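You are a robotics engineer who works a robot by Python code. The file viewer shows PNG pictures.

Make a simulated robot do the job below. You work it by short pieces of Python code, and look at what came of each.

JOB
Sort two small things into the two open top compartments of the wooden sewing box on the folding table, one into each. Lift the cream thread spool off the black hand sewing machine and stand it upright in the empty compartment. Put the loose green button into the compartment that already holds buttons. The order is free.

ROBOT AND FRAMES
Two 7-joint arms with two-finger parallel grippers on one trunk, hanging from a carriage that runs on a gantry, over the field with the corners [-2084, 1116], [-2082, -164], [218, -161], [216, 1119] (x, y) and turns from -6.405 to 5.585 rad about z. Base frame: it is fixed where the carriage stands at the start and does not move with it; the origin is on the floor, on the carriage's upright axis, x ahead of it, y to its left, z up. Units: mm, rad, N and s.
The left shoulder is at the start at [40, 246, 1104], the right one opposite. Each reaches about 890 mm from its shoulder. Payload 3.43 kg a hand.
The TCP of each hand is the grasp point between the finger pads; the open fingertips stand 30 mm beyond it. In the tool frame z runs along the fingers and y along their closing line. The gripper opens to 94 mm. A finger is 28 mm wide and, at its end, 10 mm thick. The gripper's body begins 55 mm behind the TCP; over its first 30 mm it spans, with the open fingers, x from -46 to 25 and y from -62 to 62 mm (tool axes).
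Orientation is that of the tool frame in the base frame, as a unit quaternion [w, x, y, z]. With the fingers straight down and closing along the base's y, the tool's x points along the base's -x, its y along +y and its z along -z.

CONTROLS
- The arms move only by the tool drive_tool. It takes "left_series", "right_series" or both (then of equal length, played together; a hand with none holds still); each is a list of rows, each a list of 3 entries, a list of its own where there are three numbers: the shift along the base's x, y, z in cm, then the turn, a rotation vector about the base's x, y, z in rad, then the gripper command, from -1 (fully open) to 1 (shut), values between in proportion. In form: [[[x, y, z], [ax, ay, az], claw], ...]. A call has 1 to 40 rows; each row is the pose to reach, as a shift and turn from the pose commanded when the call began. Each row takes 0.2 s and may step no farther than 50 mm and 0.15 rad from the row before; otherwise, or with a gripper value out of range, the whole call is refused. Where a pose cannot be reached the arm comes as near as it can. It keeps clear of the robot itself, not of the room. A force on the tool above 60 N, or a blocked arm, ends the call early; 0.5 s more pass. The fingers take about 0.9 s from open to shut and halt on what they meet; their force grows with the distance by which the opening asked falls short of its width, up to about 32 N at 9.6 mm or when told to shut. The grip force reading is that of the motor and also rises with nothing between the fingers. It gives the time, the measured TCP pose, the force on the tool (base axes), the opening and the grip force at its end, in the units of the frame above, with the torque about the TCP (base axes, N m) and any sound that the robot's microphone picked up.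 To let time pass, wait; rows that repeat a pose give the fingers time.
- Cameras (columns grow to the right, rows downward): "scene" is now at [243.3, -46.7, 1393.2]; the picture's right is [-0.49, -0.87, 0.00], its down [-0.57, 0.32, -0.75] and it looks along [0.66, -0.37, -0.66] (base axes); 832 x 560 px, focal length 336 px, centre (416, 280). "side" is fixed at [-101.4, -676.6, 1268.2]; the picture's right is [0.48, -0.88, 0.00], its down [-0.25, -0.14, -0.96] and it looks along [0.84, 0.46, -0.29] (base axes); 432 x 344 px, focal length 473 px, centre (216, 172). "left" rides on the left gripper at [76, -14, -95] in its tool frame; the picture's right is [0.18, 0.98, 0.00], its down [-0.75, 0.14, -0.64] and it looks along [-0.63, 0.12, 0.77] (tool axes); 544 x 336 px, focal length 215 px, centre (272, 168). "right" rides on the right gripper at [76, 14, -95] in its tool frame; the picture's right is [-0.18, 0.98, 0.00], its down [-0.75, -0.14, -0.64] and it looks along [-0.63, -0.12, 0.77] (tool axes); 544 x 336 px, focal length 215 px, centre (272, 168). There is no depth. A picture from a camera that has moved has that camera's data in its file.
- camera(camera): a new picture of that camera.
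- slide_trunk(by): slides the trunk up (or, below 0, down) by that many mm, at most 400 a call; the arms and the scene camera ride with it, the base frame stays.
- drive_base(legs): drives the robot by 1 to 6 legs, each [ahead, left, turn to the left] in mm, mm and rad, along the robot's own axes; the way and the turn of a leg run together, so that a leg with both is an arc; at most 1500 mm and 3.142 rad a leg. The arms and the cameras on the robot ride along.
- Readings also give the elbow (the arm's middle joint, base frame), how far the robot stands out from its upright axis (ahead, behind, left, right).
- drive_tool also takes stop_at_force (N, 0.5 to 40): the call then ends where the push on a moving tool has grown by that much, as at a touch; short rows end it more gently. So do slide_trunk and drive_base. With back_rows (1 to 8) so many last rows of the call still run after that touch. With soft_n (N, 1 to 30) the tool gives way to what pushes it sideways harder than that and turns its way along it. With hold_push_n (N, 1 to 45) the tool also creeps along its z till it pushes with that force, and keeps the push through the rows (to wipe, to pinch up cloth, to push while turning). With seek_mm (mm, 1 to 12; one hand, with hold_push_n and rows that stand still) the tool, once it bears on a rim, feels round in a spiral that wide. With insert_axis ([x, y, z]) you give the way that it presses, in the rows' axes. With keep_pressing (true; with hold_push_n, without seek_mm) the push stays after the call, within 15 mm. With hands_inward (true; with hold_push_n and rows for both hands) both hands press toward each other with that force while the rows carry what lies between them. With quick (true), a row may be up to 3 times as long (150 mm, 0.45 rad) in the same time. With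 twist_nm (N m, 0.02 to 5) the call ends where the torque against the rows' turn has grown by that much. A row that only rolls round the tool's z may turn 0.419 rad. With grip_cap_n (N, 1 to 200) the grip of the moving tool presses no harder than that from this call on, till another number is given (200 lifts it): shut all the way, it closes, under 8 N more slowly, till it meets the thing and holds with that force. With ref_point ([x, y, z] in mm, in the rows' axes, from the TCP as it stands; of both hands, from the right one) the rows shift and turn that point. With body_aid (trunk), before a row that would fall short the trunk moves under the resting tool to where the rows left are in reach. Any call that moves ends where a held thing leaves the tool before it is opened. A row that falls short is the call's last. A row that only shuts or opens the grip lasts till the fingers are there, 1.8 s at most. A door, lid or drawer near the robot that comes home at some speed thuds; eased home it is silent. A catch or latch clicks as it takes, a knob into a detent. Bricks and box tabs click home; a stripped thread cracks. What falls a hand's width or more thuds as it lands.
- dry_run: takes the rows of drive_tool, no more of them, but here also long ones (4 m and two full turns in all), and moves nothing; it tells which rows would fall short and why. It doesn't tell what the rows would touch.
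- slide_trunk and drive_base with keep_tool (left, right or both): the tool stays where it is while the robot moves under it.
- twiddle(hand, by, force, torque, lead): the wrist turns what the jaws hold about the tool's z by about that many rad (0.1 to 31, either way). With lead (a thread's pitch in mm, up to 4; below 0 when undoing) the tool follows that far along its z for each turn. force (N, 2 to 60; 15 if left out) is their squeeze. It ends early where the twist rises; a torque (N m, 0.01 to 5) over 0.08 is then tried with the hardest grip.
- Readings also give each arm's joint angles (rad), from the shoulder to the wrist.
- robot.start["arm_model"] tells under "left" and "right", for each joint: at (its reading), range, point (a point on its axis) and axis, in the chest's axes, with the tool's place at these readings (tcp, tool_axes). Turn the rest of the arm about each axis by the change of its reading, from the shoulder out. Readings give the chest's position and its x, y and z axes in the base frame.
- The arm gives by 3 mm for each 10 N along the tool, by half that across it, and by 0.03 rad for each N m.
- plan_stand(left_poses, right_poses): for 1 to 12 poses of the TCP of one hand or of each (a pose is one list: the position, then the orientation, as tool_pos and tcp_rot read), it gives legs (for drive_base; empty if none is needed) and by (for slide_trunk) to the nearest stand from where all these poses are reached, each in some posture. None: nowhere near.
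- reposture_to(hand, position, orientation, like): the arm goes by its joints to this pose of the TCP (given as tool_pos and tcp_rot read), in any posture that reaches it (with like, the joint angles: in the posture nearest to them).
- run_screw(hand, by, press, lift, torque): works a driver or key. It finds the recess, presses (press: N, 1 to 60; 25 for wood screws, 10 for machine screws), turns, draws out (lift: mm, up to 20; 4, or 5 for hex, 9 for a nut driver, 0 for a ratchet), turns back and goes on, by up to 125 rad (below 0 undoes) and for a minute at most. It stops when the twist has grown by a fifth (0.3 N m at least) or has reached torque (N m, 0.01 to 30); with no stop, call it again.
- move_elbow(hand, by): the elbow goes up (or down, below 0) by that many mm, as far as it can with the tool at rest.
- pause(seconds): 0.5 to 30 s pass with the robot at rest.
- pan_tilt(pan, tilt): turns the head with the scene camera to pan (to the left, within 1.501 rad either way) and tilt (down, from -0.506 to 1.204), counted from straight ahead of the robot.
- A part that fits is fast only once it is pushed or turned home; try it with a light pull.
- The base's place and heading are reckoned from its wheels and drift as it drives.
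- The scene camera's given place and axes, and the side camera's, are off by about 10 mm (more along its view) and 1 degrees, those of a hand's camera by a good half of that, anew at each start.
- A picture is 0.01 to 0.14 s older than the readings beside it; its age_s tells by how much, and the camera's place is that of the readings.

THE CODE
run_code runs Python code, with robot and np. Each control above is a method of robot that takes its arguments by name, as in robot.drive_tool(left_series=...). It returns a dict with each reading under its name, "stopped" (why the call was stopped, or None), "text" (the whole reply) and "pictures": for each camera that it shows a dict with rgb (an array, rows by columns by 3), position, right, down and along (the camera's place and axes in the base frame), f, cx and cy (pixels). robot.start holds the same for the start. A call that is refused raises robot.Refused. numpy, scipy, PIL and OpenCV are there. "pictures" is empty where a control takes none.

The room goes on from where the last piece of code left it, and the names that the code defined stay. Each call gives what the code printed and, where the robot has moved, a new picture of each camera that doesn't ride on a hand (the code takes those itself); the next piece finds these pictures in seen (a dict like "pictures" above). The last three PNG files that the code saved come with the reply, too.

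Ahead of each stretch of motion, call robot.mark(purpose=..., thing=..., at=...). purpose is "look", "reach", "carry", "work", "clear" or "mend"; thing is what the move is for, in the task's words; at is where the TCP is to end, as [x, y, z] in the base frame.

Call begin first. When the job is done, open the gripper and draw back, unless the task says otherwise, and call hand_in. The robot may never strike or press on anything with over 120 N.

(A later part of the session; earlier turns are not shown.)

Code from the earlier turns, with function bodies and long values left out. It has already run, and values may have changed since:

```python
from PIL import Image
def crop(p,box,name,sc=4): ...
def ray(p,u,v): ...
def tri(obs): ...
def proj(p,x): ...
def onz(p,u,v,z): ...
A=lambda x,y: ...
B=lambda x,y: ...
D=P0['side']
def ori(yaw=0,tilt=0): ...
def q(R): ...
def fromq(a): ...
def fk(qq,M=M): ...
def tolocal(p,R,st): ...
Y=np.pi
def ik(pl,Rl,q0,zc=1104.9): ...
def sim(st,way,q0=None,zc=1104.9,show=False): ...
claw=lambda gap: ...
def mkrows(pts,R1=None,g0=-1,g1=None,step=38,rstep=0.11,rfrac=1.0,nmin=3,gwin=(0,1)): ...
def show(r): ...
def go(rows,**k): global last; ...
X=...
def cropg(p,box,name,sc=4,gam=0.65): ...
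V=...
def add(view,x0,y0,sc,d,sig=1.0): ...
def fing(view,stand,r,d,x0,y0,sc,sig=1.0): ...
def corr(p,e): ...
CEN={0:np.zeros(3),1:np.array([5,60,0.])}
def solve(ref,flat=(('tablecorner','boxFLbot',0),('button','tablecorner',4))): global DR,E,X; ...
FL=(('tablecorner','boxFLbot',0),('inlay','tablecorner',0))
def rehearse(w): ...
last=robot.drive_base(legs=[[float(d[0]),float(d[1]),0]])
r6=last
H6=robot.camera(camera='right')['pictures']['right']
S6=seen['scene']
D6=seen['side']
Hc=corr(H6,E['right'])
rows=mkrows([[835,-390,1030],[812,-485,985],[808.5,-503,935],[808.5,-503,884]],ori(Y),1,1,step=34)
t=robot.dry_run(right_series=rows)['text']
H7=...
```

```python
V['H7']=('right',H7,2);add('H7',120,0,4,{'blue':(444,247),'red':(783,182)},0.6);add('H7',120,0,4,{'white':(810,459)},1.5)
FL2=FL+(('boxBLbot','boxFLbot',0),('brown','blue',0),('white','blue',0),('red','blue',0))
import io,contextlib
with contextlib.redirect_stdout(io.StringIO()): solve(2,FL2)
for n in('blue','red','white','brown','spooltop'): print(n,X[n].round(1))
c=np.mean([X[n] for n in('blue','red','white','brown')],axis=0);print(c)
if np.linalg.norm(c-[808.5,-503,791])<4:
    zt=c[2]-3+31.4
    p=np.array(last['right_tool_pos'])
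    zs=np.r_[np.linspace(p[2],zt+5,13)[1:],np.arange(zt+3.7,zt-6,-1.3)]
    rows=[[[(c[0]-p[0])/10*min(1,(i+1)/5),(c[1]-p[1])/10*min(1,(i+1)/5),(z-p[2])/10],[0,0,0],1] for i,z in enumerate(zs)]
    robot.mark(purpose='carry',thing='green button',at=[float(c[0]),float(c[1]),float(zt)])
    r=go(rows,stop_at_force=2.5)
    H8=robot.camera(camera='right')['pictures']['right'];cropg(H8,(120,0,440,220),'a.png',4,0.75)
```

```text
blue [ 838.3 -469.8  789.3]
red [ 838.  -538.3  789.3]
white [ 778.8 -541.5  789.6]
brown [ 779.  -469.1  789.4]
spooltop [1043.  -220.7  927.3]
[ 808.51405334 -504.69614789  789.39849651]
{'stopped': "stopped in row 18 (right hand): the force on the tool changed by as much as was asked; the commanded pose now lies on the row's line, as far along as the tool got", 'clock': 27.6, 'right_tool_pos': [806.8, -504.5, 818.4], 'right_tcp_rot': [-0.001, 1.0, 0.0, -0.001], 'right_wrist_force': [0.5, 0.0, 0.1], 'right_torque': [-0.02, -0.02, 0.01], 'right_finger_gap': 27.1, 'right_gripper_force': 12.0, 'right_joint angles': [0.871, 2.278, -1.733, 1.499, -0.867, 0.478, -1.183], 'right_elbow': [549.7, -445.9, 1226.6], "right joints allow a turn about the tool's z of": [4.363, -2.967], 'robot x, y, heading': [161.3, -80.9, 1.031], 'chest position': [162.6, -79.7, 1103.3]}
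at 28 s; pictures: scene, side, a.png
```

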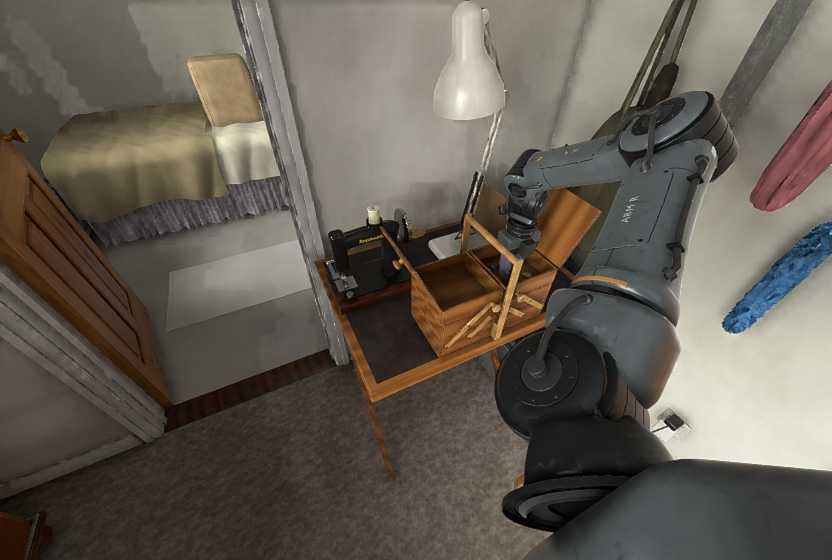

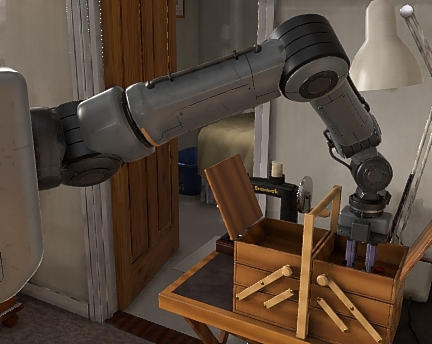

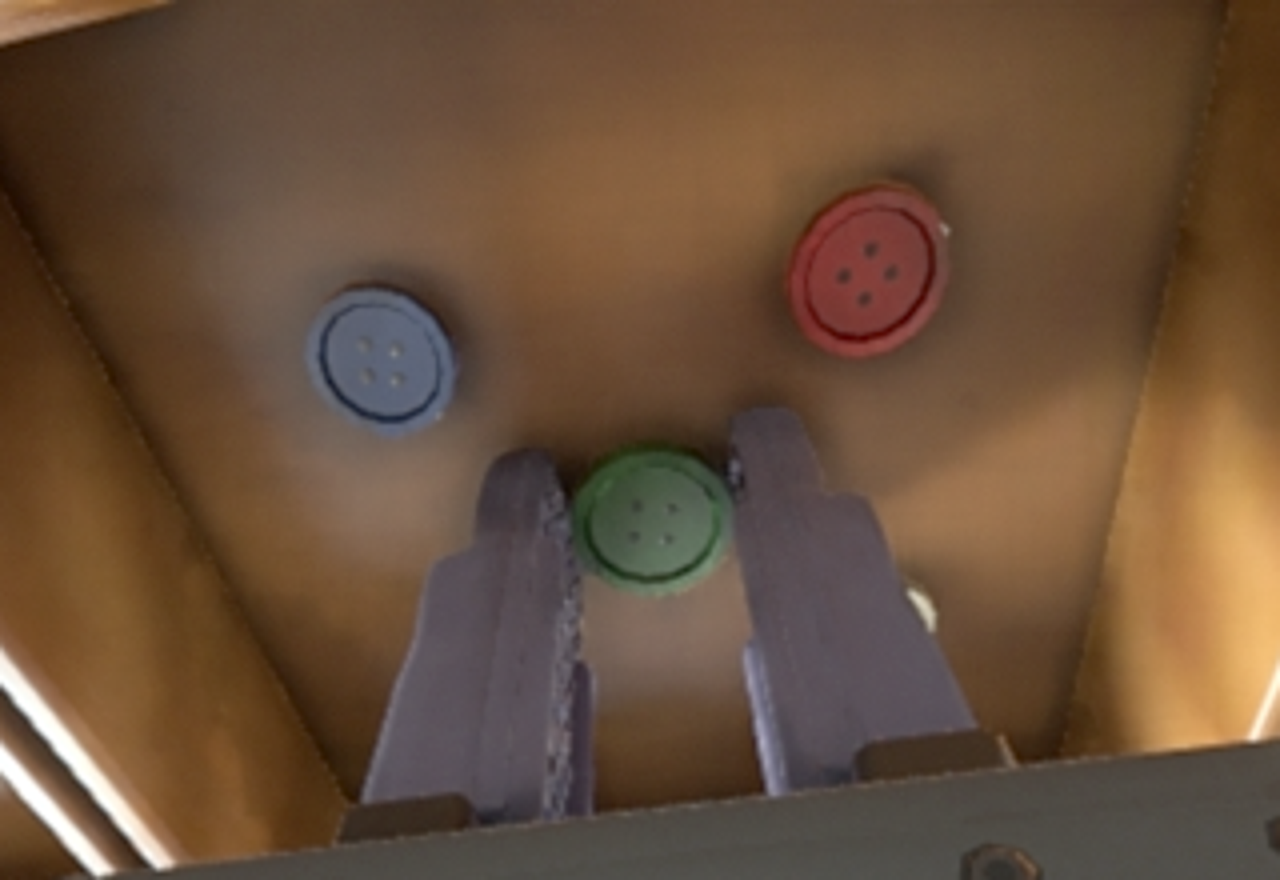

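```python
robot.mark(purpose='clear',thing='green button',at=[807,-504,985])
g=claw(36)
rows=[[[0,0,0],[0,0,0],g]]+mkrows([[807,-504.5,900],[807,-503,985]],None,g,g,step=32)
r=go(rows)
H9=robot.camera(camera='right')['pictures']['right'];cropg(H9,(120,0,440,220),'a.png',3,0.75)
rows=mkrows([[808,-440,1012],[822,-340,1024],[900,-270,1030],[1000,-229,1018],[1043,-221,982]],ori(Y),g,claw(56),step=36,gwin=(0.3,0.7))
print(len(rows),robot.dry_run(right_series=rows)['text'])
```

```text
{'stopped': None, 'clock': 30.0, 'right_tool_pos': [807.5, -503.0, 985.5], 'right_tcp_rot': [-0.001, 1.0, 0.0, 0.0], 'right_wrist_force': [0.2, -0.2, 0.3], 'right_torque': [0.0, 0.0, -0.02], 'right_finger_gap': 35.7, 'right_gripper_force': 0.0, 'right_joint angles': [0.611, 2.478, -1.415, 1.48, -1.077, 0.747, -1.285], 'right_elbow': [520.8, -411.6, 1310.2], "right joints allow a turn about the tool's z of": [4.363, -2.967], 'robot x, y, heading': [161.3, -80.9, 1.031], 'chest position': [162.6, -79.6, 1103.5]}
16 every row is in reach
at 30 s; pictures: scene, side, a.png
```

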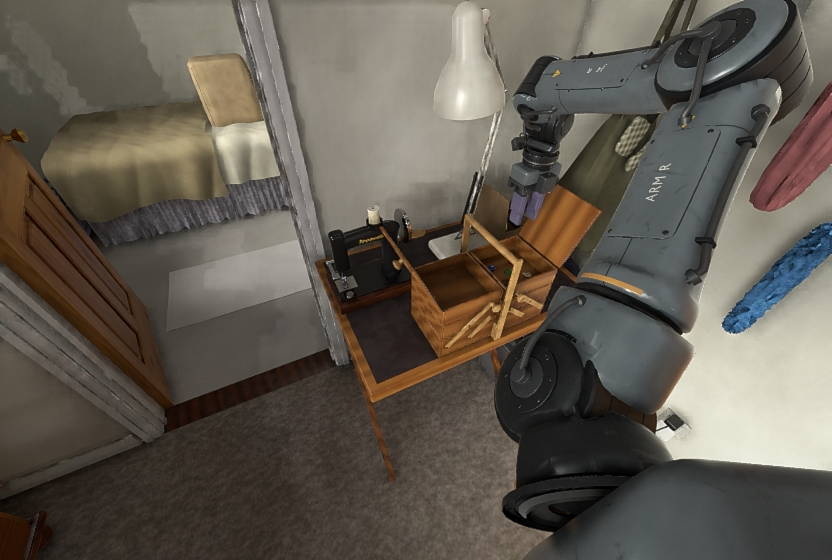

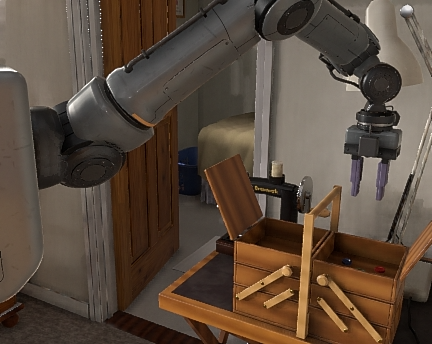

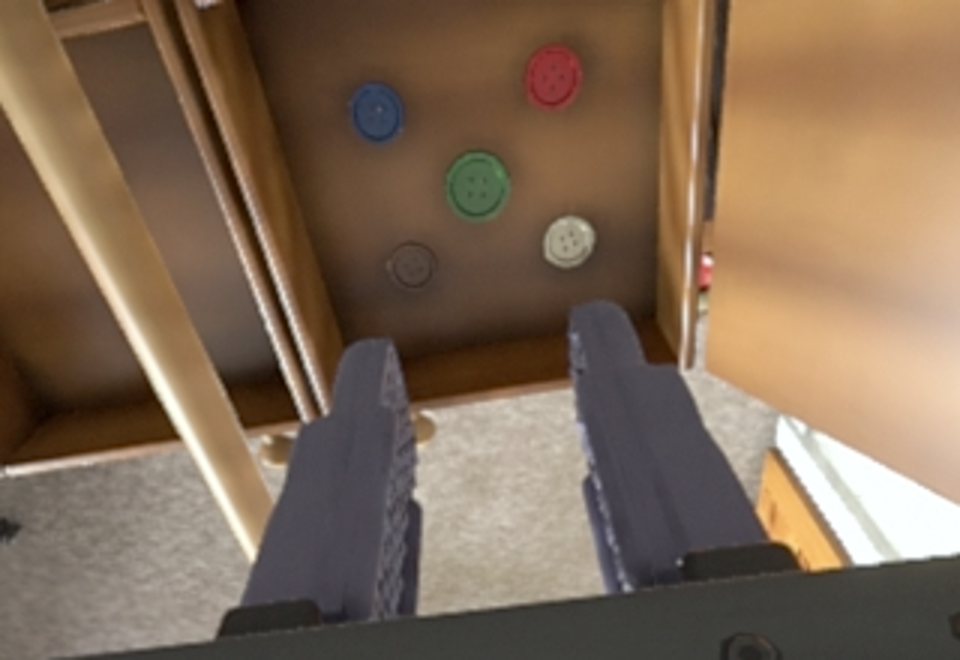

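```python
V['H9']=('right',H9,2);add('H9',120,0,3,{'blue':(378,112),'red':(553,77),'white':(569,241),'brown':(412,265)},0.6)
V['H8']=('right',H8,2);add('H8',120,0,4,{'blue':(382,361),'red':(867,274)},0.6)
robot.mark(purpose='reach',thing='cream thread spool',at=[1043,-221,928])
r=go(rows);r10=last
H10=robot.camera(camera='right')['pictures']['right'];cropg(H10,(190,50,390,200),'a.png',6,0.7);cropg(H10,(0,0,544,336),'b.png',2,0.8)
```

```text
{'stopped': None, 'clock': 33.6, 'right_tool_pos': [1042.9, -220.8, 981.4], 'right_tcp_rot': [0.003, 1.0, 0.0, -0.001], 'right_wrist_force': [-0.8, 0.0, -0.8], 'right_torque': [-0.01, 0.03, 0.0], 'right_finger_gap': 56.7, 'right_gripper_force': 0.0, 'right_joint angles': [-0.73, 2.217, -0.438, 0.709, -0.888, 1.225, -0.803], 'right_elbow': [710.0, -188.7, 1227.6], "right joints allow a turn about the tool's z of": [4.189, -4.014], 'robot x, y, heading': [161.3, -80.9, 1.031], 'chest position': [162.5, -79.7, 1103.5]}
at 34 s; pictures: scene, side, a.png, b.png
```

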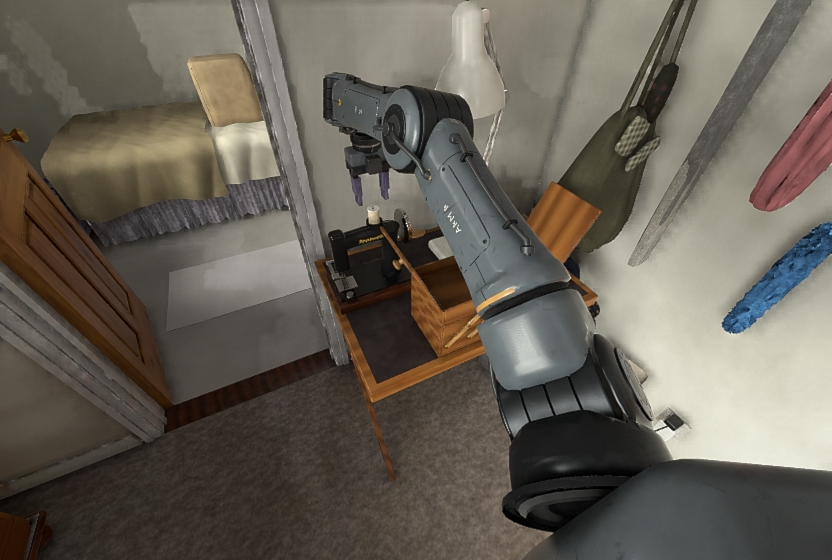

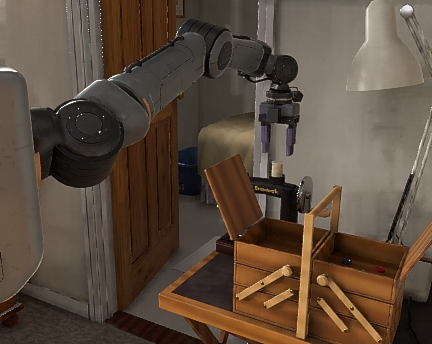

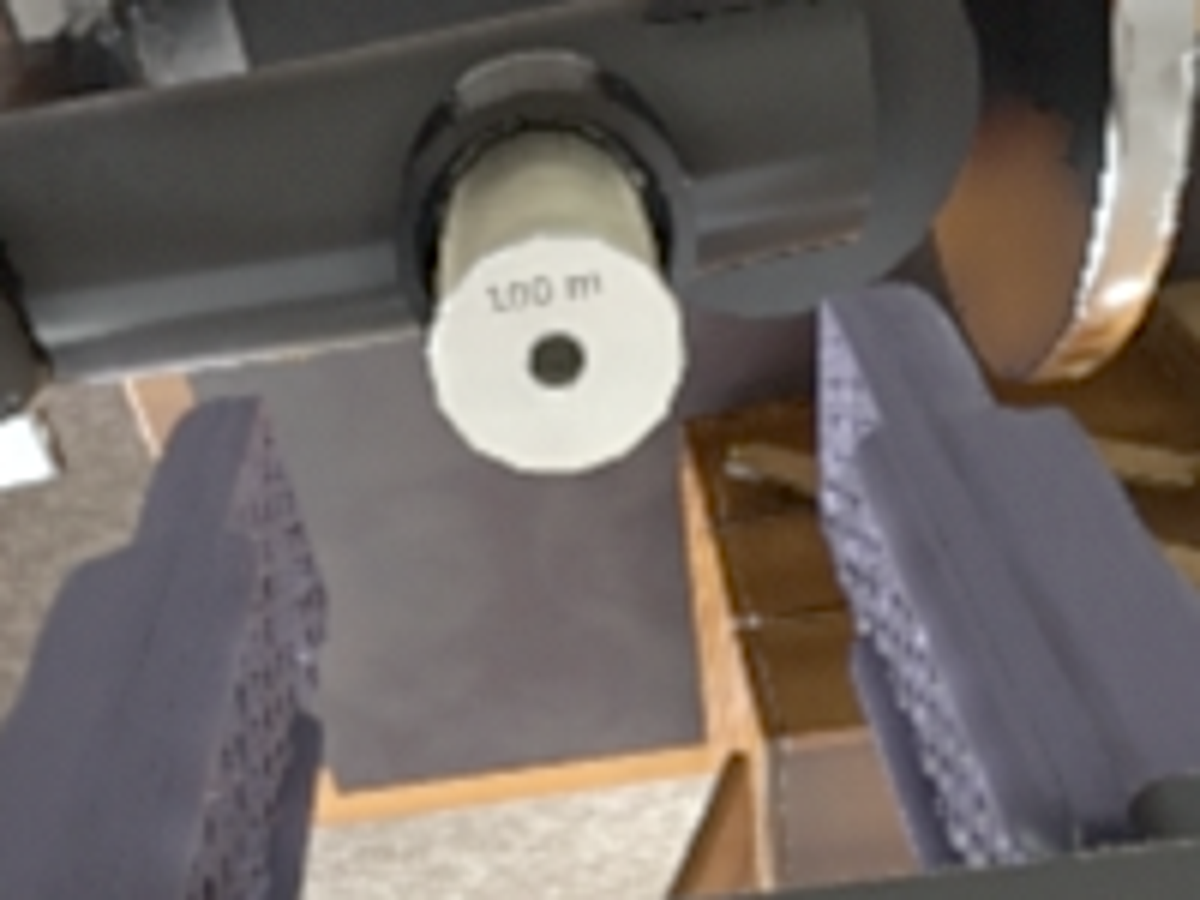

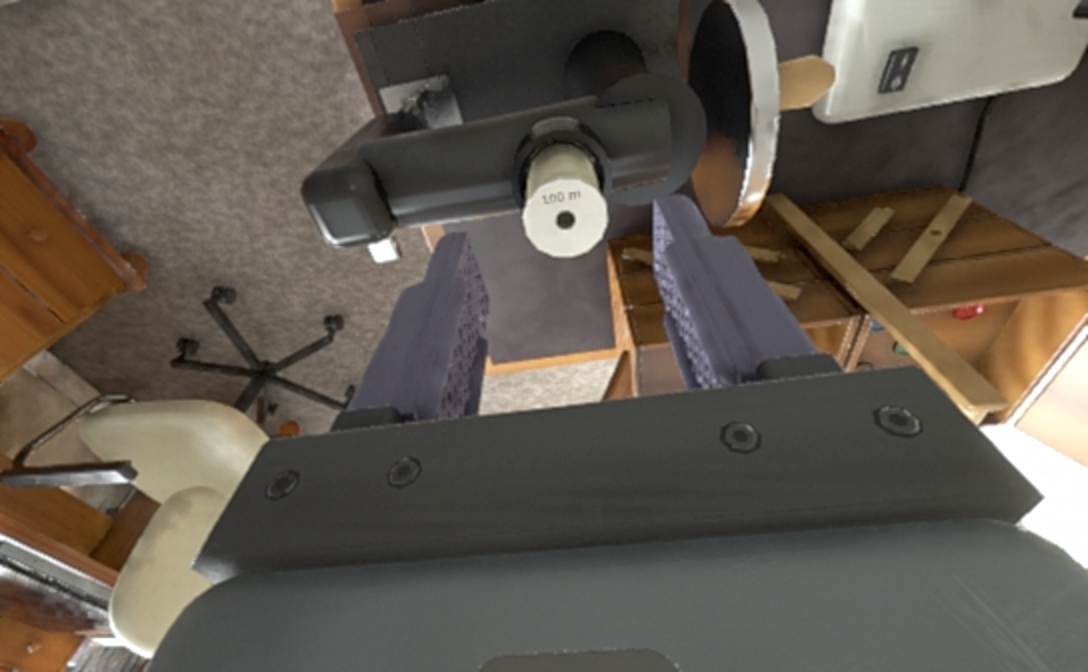

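```python
V['H10']=('right',H10,2);add('H10',190,50,6,{'spooltop':(557,360)},0.5);add('H10',190,50,6,{'inlay':(338,793),'boxFLbot':(706,743),'boxBLbot':(682,424)})
with contextlib.redirect_stdout(io.StringIO()): solve(2,FL2)
sp=X['spooltop'];print(sp,E['right'].round(3),X['blue'],X['lidLB'])
Hc=corr(H10,E['right'])
print([onz(Hc,190+x/6,50+y/6,sp[2]) for x,y in[(425,352),(688,350),(555,234),(560,474)]])
for z in (895,890,885,880): print(z,[onz(Hc,190+x/6,50+y/6,z) for x,y in[(398,250),(697,215),(535,95)]])
Dc=corr(D,E['side'])
for z in (927,890,885,870): print(z,(proj(Dc,[sp[0],sp[1],z])-[200,90])*7)
```

```text
[1044.81456177 -220.7462208   926.74146186] [-7.487  4.367  6.014 -0.005  0.003 -0.006 -0.006] [ 838.47439005 -469.07065481  790.47595137] [ 888.77868431 -181.92765734  977.96724542]
[array([1048.8, -205.1,  926.7]), array([1043.2, -236.6,  926.7]), array([1060.1, -222.8,  926.7]), array([1029.1, -218.8,  926.7])]
895 [array([1050.1, -200.5,  895. ]), array([1047.4, -242.1,  895. ]), array([1066.7, -222.6,  895. ])]
890 [array([1048.3, -199.8,  890. ]), array([1045.5, -242.6,  890. ]), array([1065.4, -222.5,  890. ])]
885 [array([1046.5, -199.2,  885. ]), array([1043.7, -243.1,  885. ]), array([1064. , -222.5,  885. ])]
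880 [array([1044.7, -198.5,  880. ]), array([1041.8, -243.6,  880. ]), array([1062.7, -222.4,  880. ])]
927 [541.85274898 504.48235821]
890 [537.59760762 597.55964061]
885 [537.02805756 610.01802167]
870 [535.32711975 647.22446322]
at 34 s; pictures: none, as the robot has not moved
```

```python
robot.mark(purpose='reach',thing='cream thread spool',at=[1045,-220.8,928])
rows=mkrows([[1044.8,-220.8,960],[1044.8,-220.8,928]],ori(Y),claw(56),claw(46),step=16,gwin=(0.5,1))
e=rows[-1]
rows+=[[e[0],e[1],1],[e[0],e[1],1]]
r=go(rows,grip_cap_n=15)
H11=robot.camera(camera='right')['pictures']['right'];cropg(H11,(170,50,410,230),'a.png',4,0.7)
crop(robot.camera(camera='side')['pictures']['side'],(240,120,320,200),'b.png',8)
```

```text
{'stopped': None, 'clock': 36.3, 'right_tool_pos': [1046.1, -219.5, 927.7], 'right_tcp_rot': [0.001, 1.0, -0.001, 0.0], 'right_wrist_force': [1.4, 0.1, -0.7], 'right_mean force': [-0.3, -0.06, 0.36], 'right_torque': [0.01, -0.02, -0.01], 'right_finger_gap': 30.1, 'right_gripper_force': 15.8, 'right_joint angles': [-0.77, 2.149, -0.346, 0.75, -0.84, 1.108, -0.75], 'right_elbow': [714.5, -199.4, 1212.3], "right joints allow a turn about the tool's z of": [4.189, -4.014], 'robot x, y, heading': [161.3, -80.9, 1.031], 'chest position': [162.5, -79.7, 1103.5]}
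at 36 s; pictures: scene, side, a.png, b.png
```

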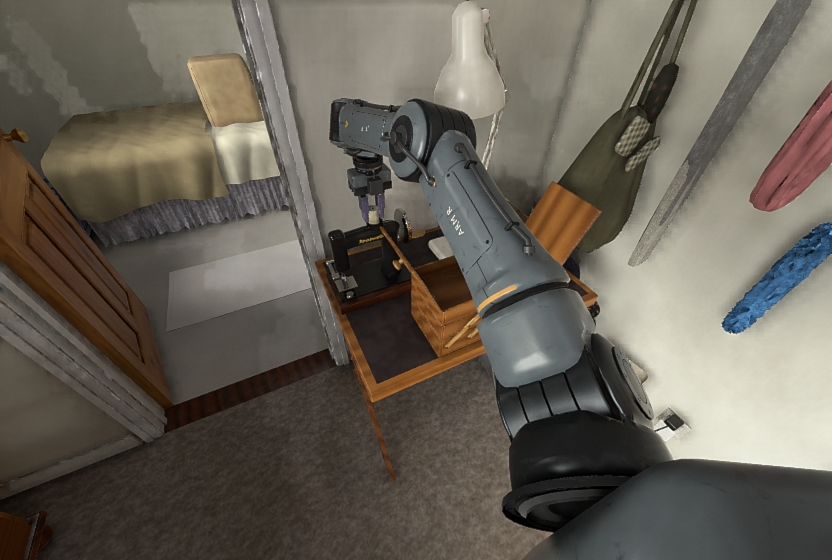

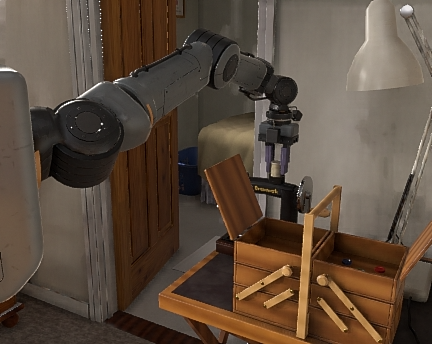

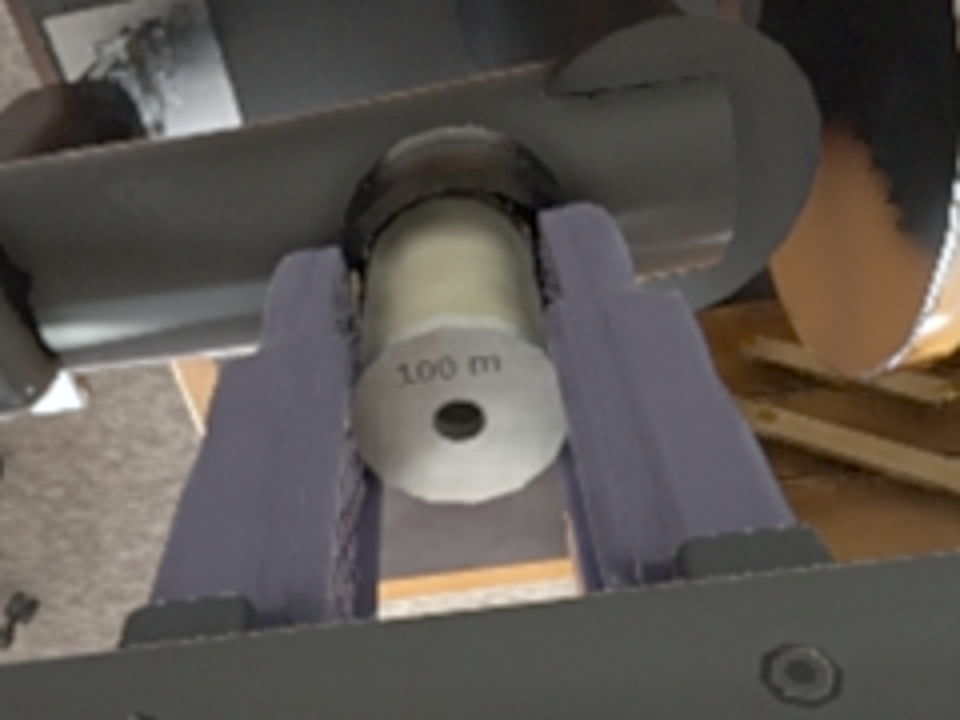

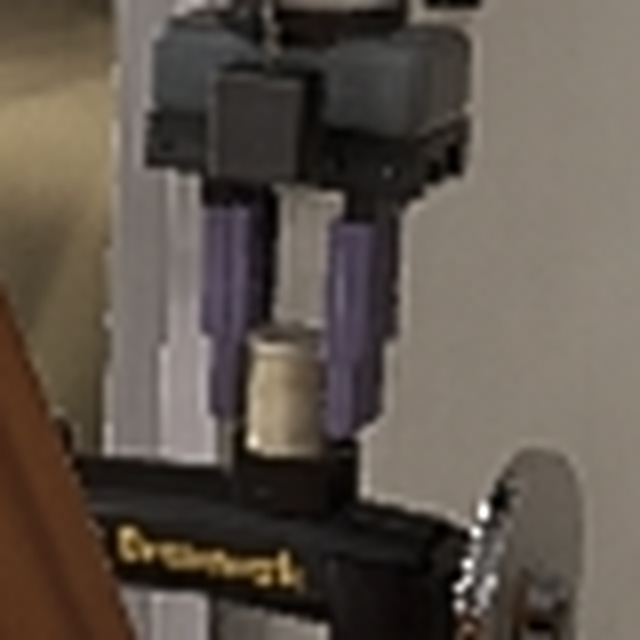

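```python
robot.mark(purpose='carry',thing='cream thread spool',at=[808,-330,840])
rows=[[[0,0,z/10],[0,0,0],1] for z in (2,6,12,19,27,36,46,56,65,72,75)]
r=go(rows)
H12=robot.camera(camera='right')['pictures']['right'];cropg(H12,(170,20,410,200),'a.png',4,0.7)
D12=robot.camera(camera='side')['pictures']['side'];crop(D12,(240,110,320,190),'b.png',10)
p=np.array(last['right_tool_pos'])
for dz in (0,45,50,55,60): print(dz,(proj(Dc,p-[0,0,dz])-[240,110])*10,(proj(Dc,p-[14.5,5,dz])-[240,110])*10)
```

```text
{'stopped': 'stopped in row 10 (right hand): the held thing left the tool; the commanded pose is now the measured one', 'clock': 38.5, 'right_tool_pos': [1046.1, -220.2, 995.8], 'right_tcp_rot': [0.001, 1.0, -0.001, 0.002], 'right_wrist_force': [0.0, 0.4, -0.9], 'right_torque': [0.02, -0.01, 0.02], 'right_finger_gap': 21.0, 'right_gripper_force': 0.4, 'right_joint angles': [-0.742, 2.229, -0.457, 0.667, -0.897, 1.276, -0.82], 'right_elbow': [711.0, -186.6, 1226.9], "right joints allow a turn about the tool's z of": [4.189, -4.014], 'robot x, y, heading': [161.3, -80.9, 1.031], 'chest position': [162.7, -79.5, 1103.3]}
0 [385.54382761 266.22061181] [382.63097485 278.77218119]
45 [377.9368394  432.65370995] [374.96561344 447.01745876]
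50 [377.10131197 450.93419296] [374.12378841 465.49448531]
55 [376.26769881 469.17279377] [373.28391454 483.92868619]
60 [375.43599334 487.36965615] [372.44598506 502.32021014]
at 39 s; pictures: scene, side, a.png, b.png
```

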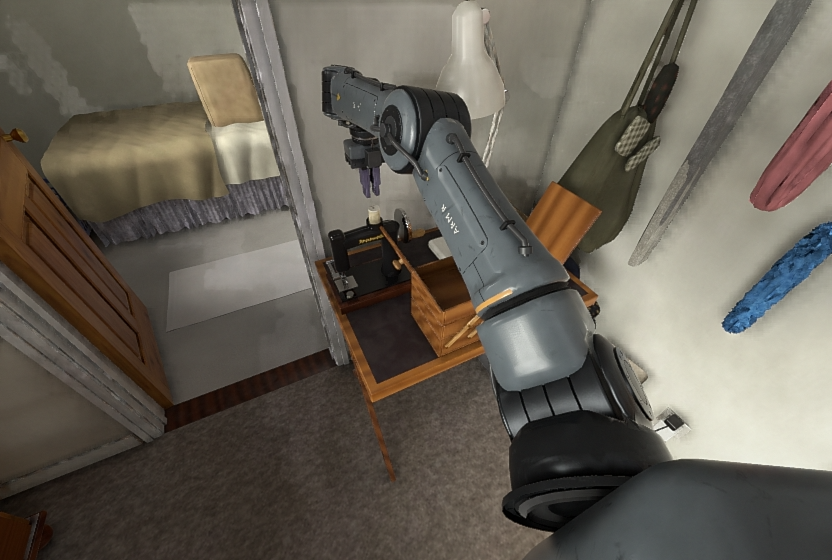

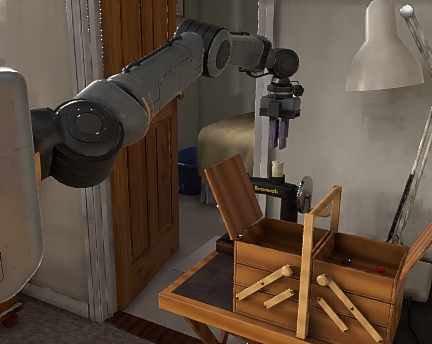

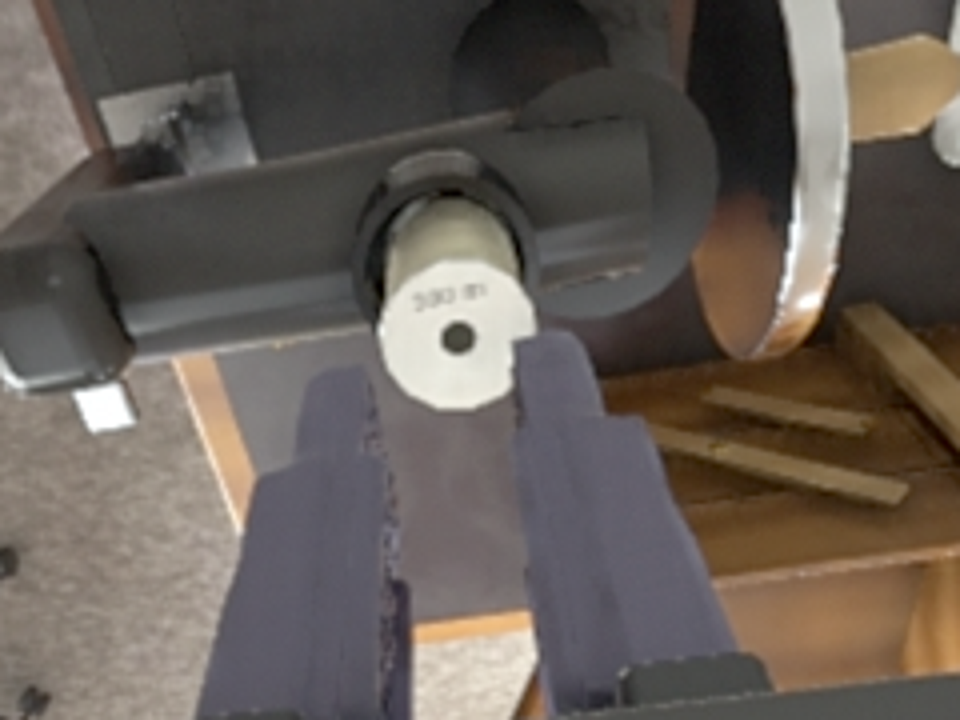

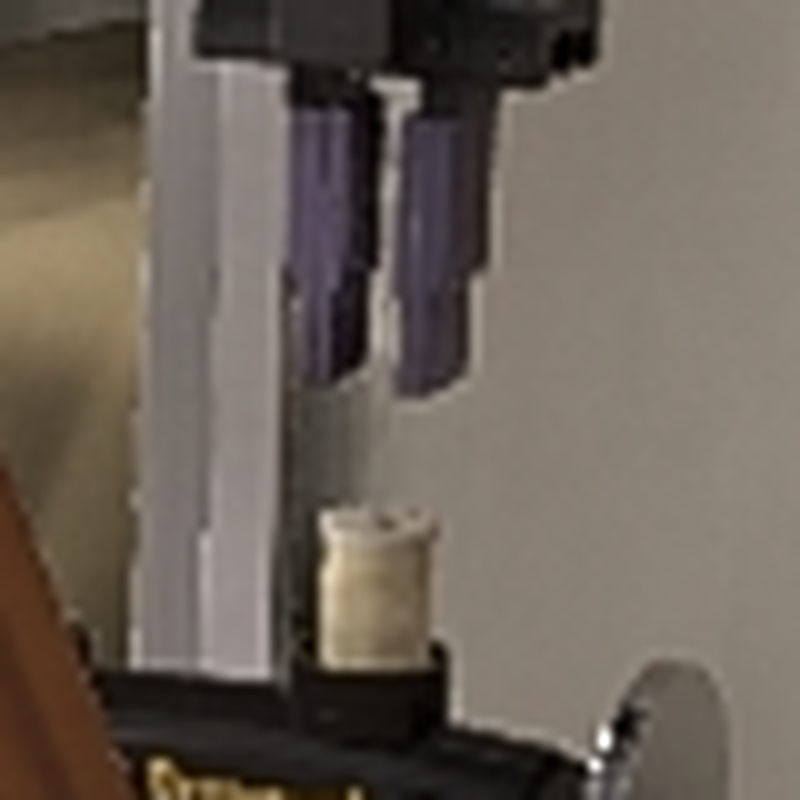

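```python
print(last['text'])
H12c=corr(H12,E['right']);H11c=corr(H11,E['right']);H10c=corr(H10,E['right'])
print('now',onz(H12c,170+458/4,20+337/4,926.7),tri([(H12c,170+458/4,20+337/4),(Dc,240+380/10,110+520/10)]))
print('gripped',onz(H11c,170+459/4,50+419/4,926.7),tri([(H11c,170+459/4,50+419/4),(H10c,190+557/6,50+360/6)]))
print('plate corner',onz(H12c,170+99/4,20+99/4,715),onz(H11c,170+41/4,50+16/4,715),onz(H10c,379/2,88/2,715))
a=Image.fromarray(D6['rgb']).crop((245,150,320,225)).resize((600,600),Image.BICUBIC);b=Image.fromarray(D12['rgb']).crop((245,150,320,225)).resize((600,600),Image.BICUBIC)
im=Image.new('RGB',(1200,600));im.paste(a,(0,0));im.paste(b,(600,0));im.save('a.png')
acc=np.mean([robot.camera(camera='right')['pictures']['right']['rgb'] for i in range(4)],axis=0)
cropg({'rgb':acc},(245,45,325,130),'b.png',12,0.5)
cropg(H10,(240,50,325,135),'c.png',12,0.5)
```

```text
clock: 38.5
left_tool_pos: [292.0, 213.5, 1119.3]
left_tcp_rot: [0.001, -0.493, 0.87, 0.0]
left_wrist_force: [-0.4, 0.1, 0.5]
left_torque: [-0.02, -0.01, 0.0]
left_finger_gap: 94.1
left_gripper_force: 0.0
left_joint angles: [2.449, 0.351, -1.583, 2.004, -1.461, 0.867, -3.011]
left_elbow: [7.2, 307.6, 1355.4]
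right_tool_pos: [1046.1, -220.2, 995.8]
right_tcp_rot: [0.001, 1.0, -0.001, 0.002]
right_wrist_force: [0.0, 0.4, -0.9]
right_torque: [0.02, -0.01, 0.02]
right_finger_gap: 21.0
right_gripper_force: 0.4
right_joint angles: [-0.742, 2.229, -0.457, 0.667, -0.897, 1.276, -0.82]
right_elbow: [711.0, -186.6, 1226.9]
right joints allow a turn about the tool's z of: [4.189, -4.014]
trunk travel left (down, up): [-496.0, 285.0]
robot x, y, heading: [161.3, -80.9, 1.031]
stands out: [407.0, 94.0, 390.0, 926.0]
chest position: [162.7, -79.5, 1103.3]
chest axes: [[0.5181, 0.8553, 0.0002], [-0.8553, 0.5181, 0.0], [-0.0001, -0.0001, 1.0]]
head pan, tilt: [-1.461, 0.75]
stopped in row 10 (right hand): the held thing left the tool; the commanded pose is now the measured one
now [1043.5 -223.   926.7] (array([1043.8, -222.9,  927.7]), [0.1, 0.1])
gripped [1042.5 -218.6  926.7] (array([1049.5, -220.1,  936.3]), [0.9, 0.9])
plate corner [1070.2  -96.3  715. ] [1070.5  -95.3  715. ] [1072.   -95.8  715. ]
at 39 s; pictures: a.png, b.png, c.png
```

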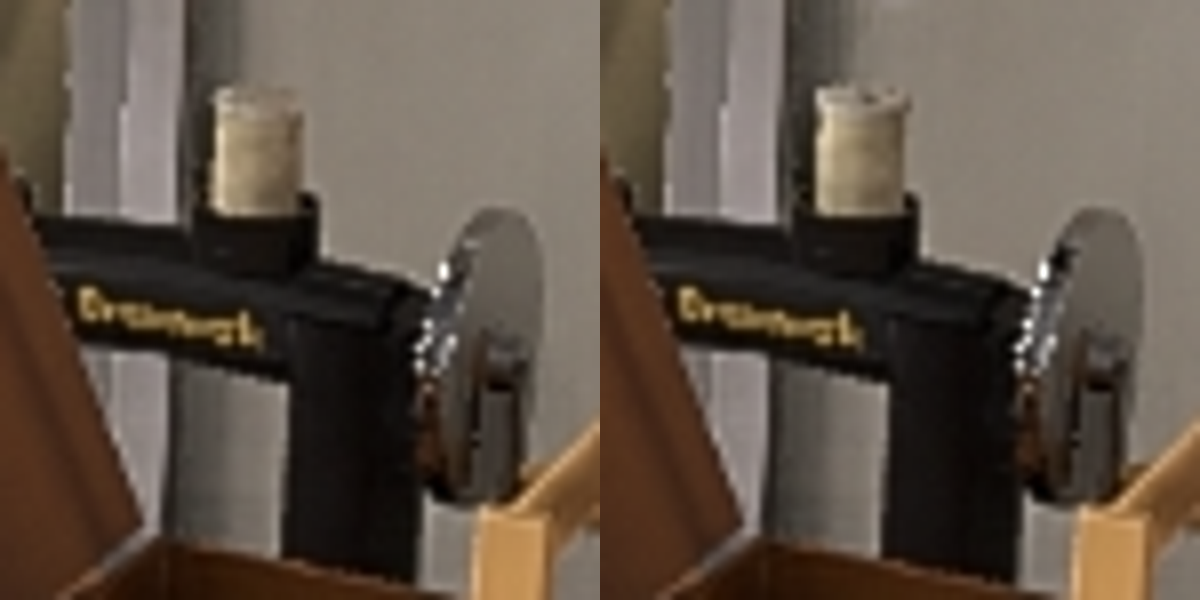

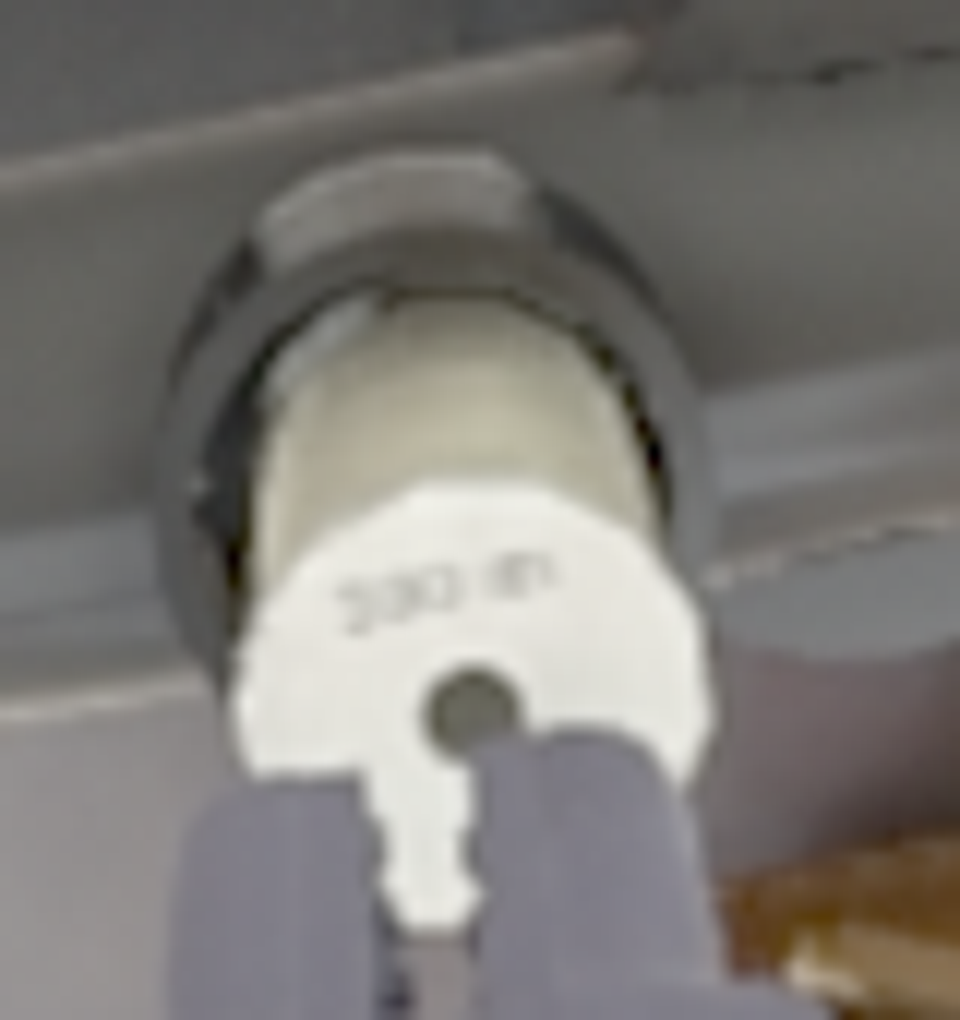

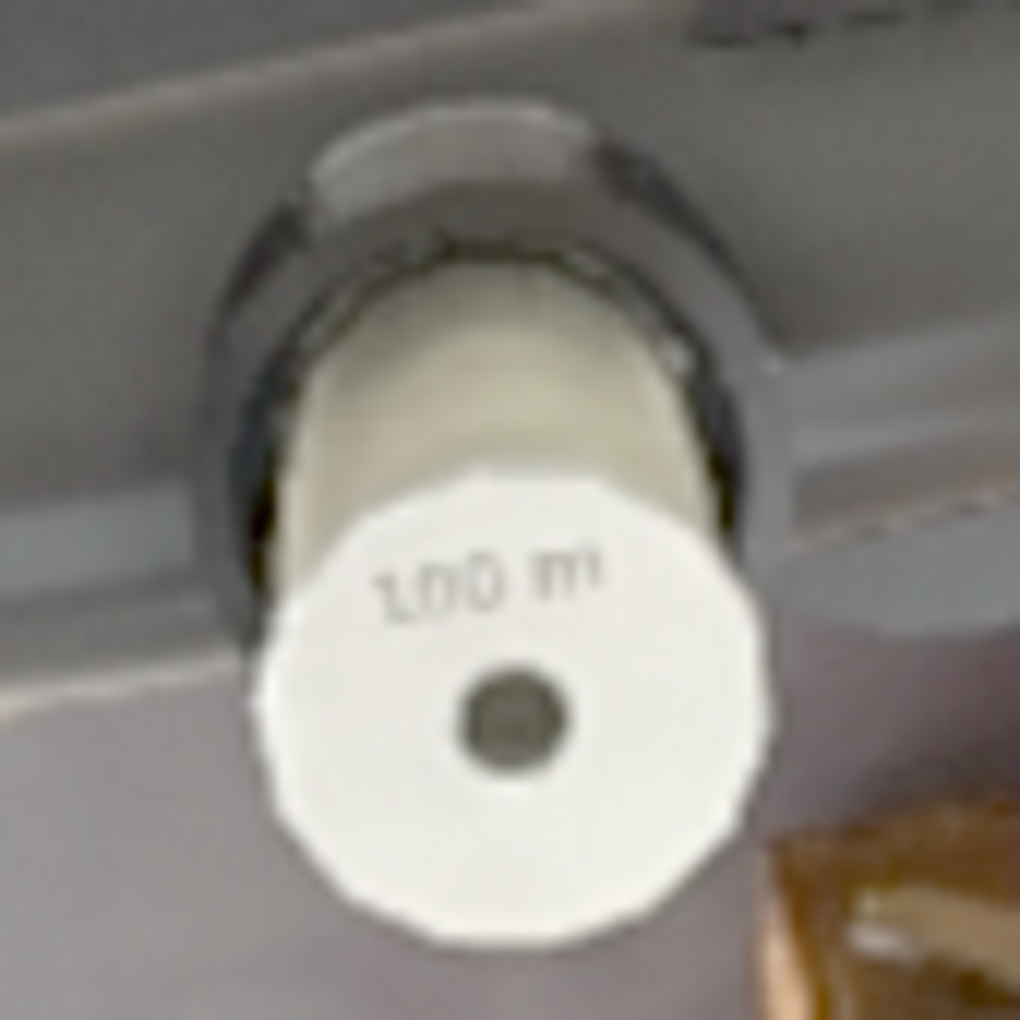

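```python
for z in (888,885,882): print('cup',z,[onz(H10c,240+x/12,50+y/12,z)[:2] for x,y in[(228,490),(748,440),(485,232),(190,500),(797,440),(485,182)]])
robot.mark(purpose='mend',thing='cream thread spool',at=[1043.8,-222.5,923])
g=claw(48);p=np.array(last['right_tool_pos']);d=(np.array([1043.6,-222.6,970])-p)/10
r=go([[(d*t).tolist(),[0,0,0],g] for t in (0.1,0.3,0.6,0.85,1)]);r13=last
H13=robot.camera(camera='right')['pictures']['right'];cropg(H13,(225,55,335,160),'a.png',10,0.55)
```

```text
cup 888 [array([1047.9, -202. ]), array([1044.7, -239.5]), array([1062. , -223.1]), array([1047.7, -199.1]), array([1044., -243.]), array([1065.2, -223.6])]
cup 885 [array([1046.8, -201.6]), array([1043.6, -239.8]), array([1061.2, -223.1]), array([1046.6, -198.7]), array([1042.9, -243.3]), array([1064.4, -223.6])]
cup 882 [array([1045.8, -201.3]), array([1042.4, -240. ]), array([1060.3, -223. ]), array([1045.5, -198.3]), array([1041.8, -243.6]), array([1063.6, -223.5])]
{'stopped': None, 'clock': 40.8, 'right_tool_pos': [1043.0, -223.1, 970.6], 'right_tcp_rot': [0.001, 1.0, -0.001, 0.002], 'right_wrist_force': [0.0, -0.9, 0.3], 'right_torque': [0.02, 0.02, -0.01], 'right_finger_gap': 48.3, 'right_gripper_force': 0.1, 'right_joint angles': [-0.721, 2.196, -0.412, 0.721, -0.902, 1.185, -0.815], 'right_elbow': [710.6, -195.8, 1225.0], "right joints allow a turn about the tool's z of": [4.189, -4.014], 'robot x, y, heading': [161.3, -80.9, 1.031], 'chest position': [162.1, -79.7, 1103.2]}
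at 41 s; pictures: scene, side, a.png
```

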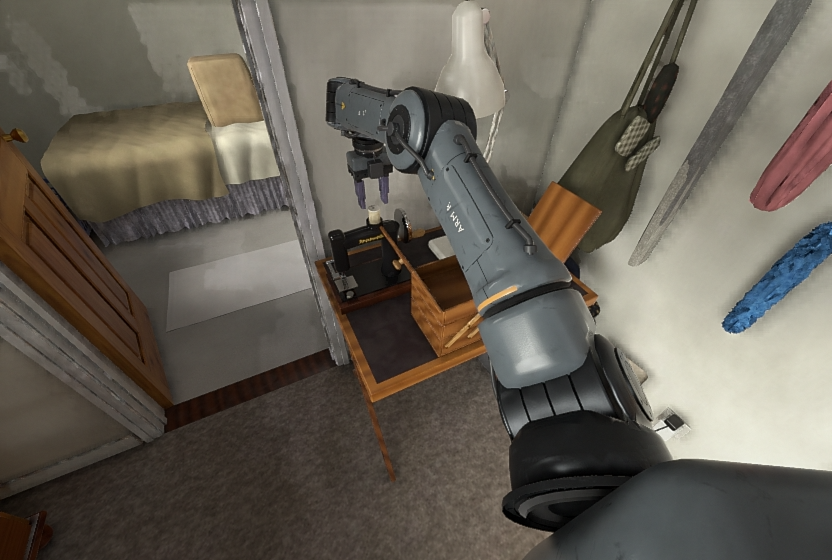

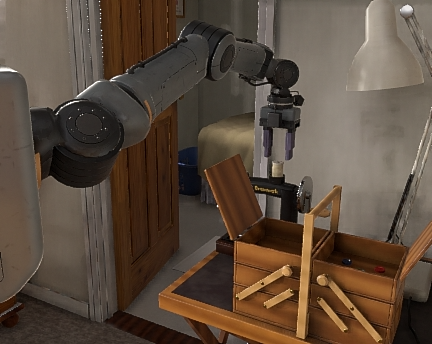

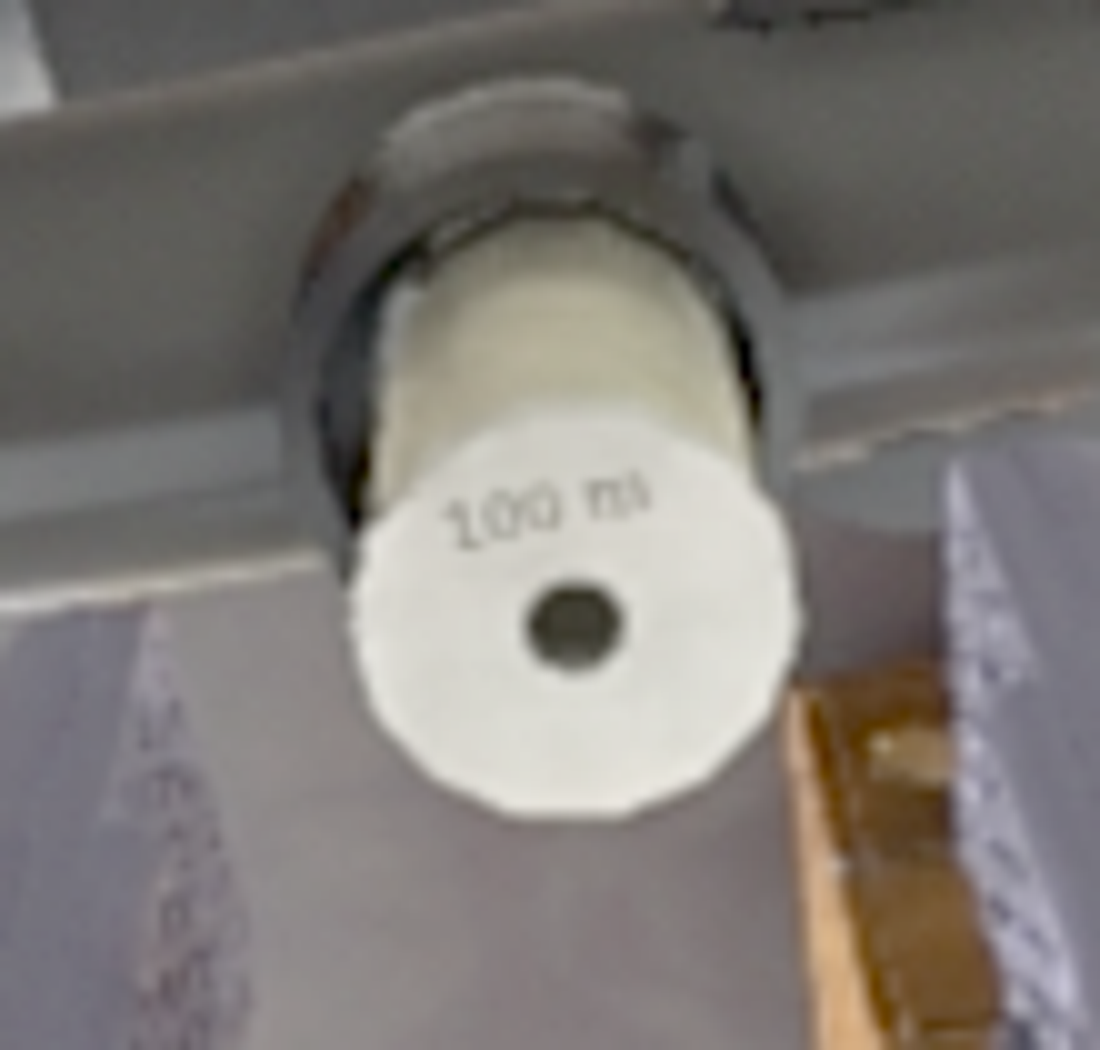

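```python
H13c=corr(H13,E['right']);print(onz(H13c,225+57.6,55+62.5,926.7),[onz(H13c,225+x/10,55+y/10,885)[:2] for x,y in[(316,410),(768,380),(545,192)]])
robot.mark(purpose='mend',thing='cream thread spool',at=[1043.3,-221.8,922])
rows=mkrows([[1043.0,-222.2,950],[1043.0,-222.2,922]],ori(Y),claw(48),claw(46),step=16)
e=rows[-1];rows+=[[e[0],e[1],1],[e[0],e[1],1]]
r=go(rows,grip_cap_n=28)
H14=robot.camera(camera='right')['pictures']['right'];cropg(H14,(210,60,360,200),'a.png',6,0.55)
```

```text
[1042.9 -223.5  926.7] [array([1045.4, -203.2]), array([1041.1, -241.2]), array([1059.4, -225.1])]
{'stopped': None, 'clock': 43.4, 'right_tool_pos': [1043.2, -221.2, 920.7], 'right_tcp_rot': [-0.001, 1.0, 0.0, 0.002], 'right_wrist_force': [-0.2, 0.3, 2.6], 'right_mean force': [0.04, 1.0, 3.0], 'right_torque': [-0.03, 0.06, -0.02], 'right_finger_gap': 29.8, 'right_gripper_force': 24.9, 'right_joint angles': [-0.747, 2.135, -0.332, 0.773, -0.864, 1.072, -0.771], 'right_elbow': [715.3, -207.3, 1208.8], "right joints allow a turn about the tool's z of": [4.189, -4.014], 'robot x, y, heading': [161.3, -80.9, 1.031], 'chest position': [162.3, -79.7, 1103.3]}
at 43 s; pictures: scene, side, a.png
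```

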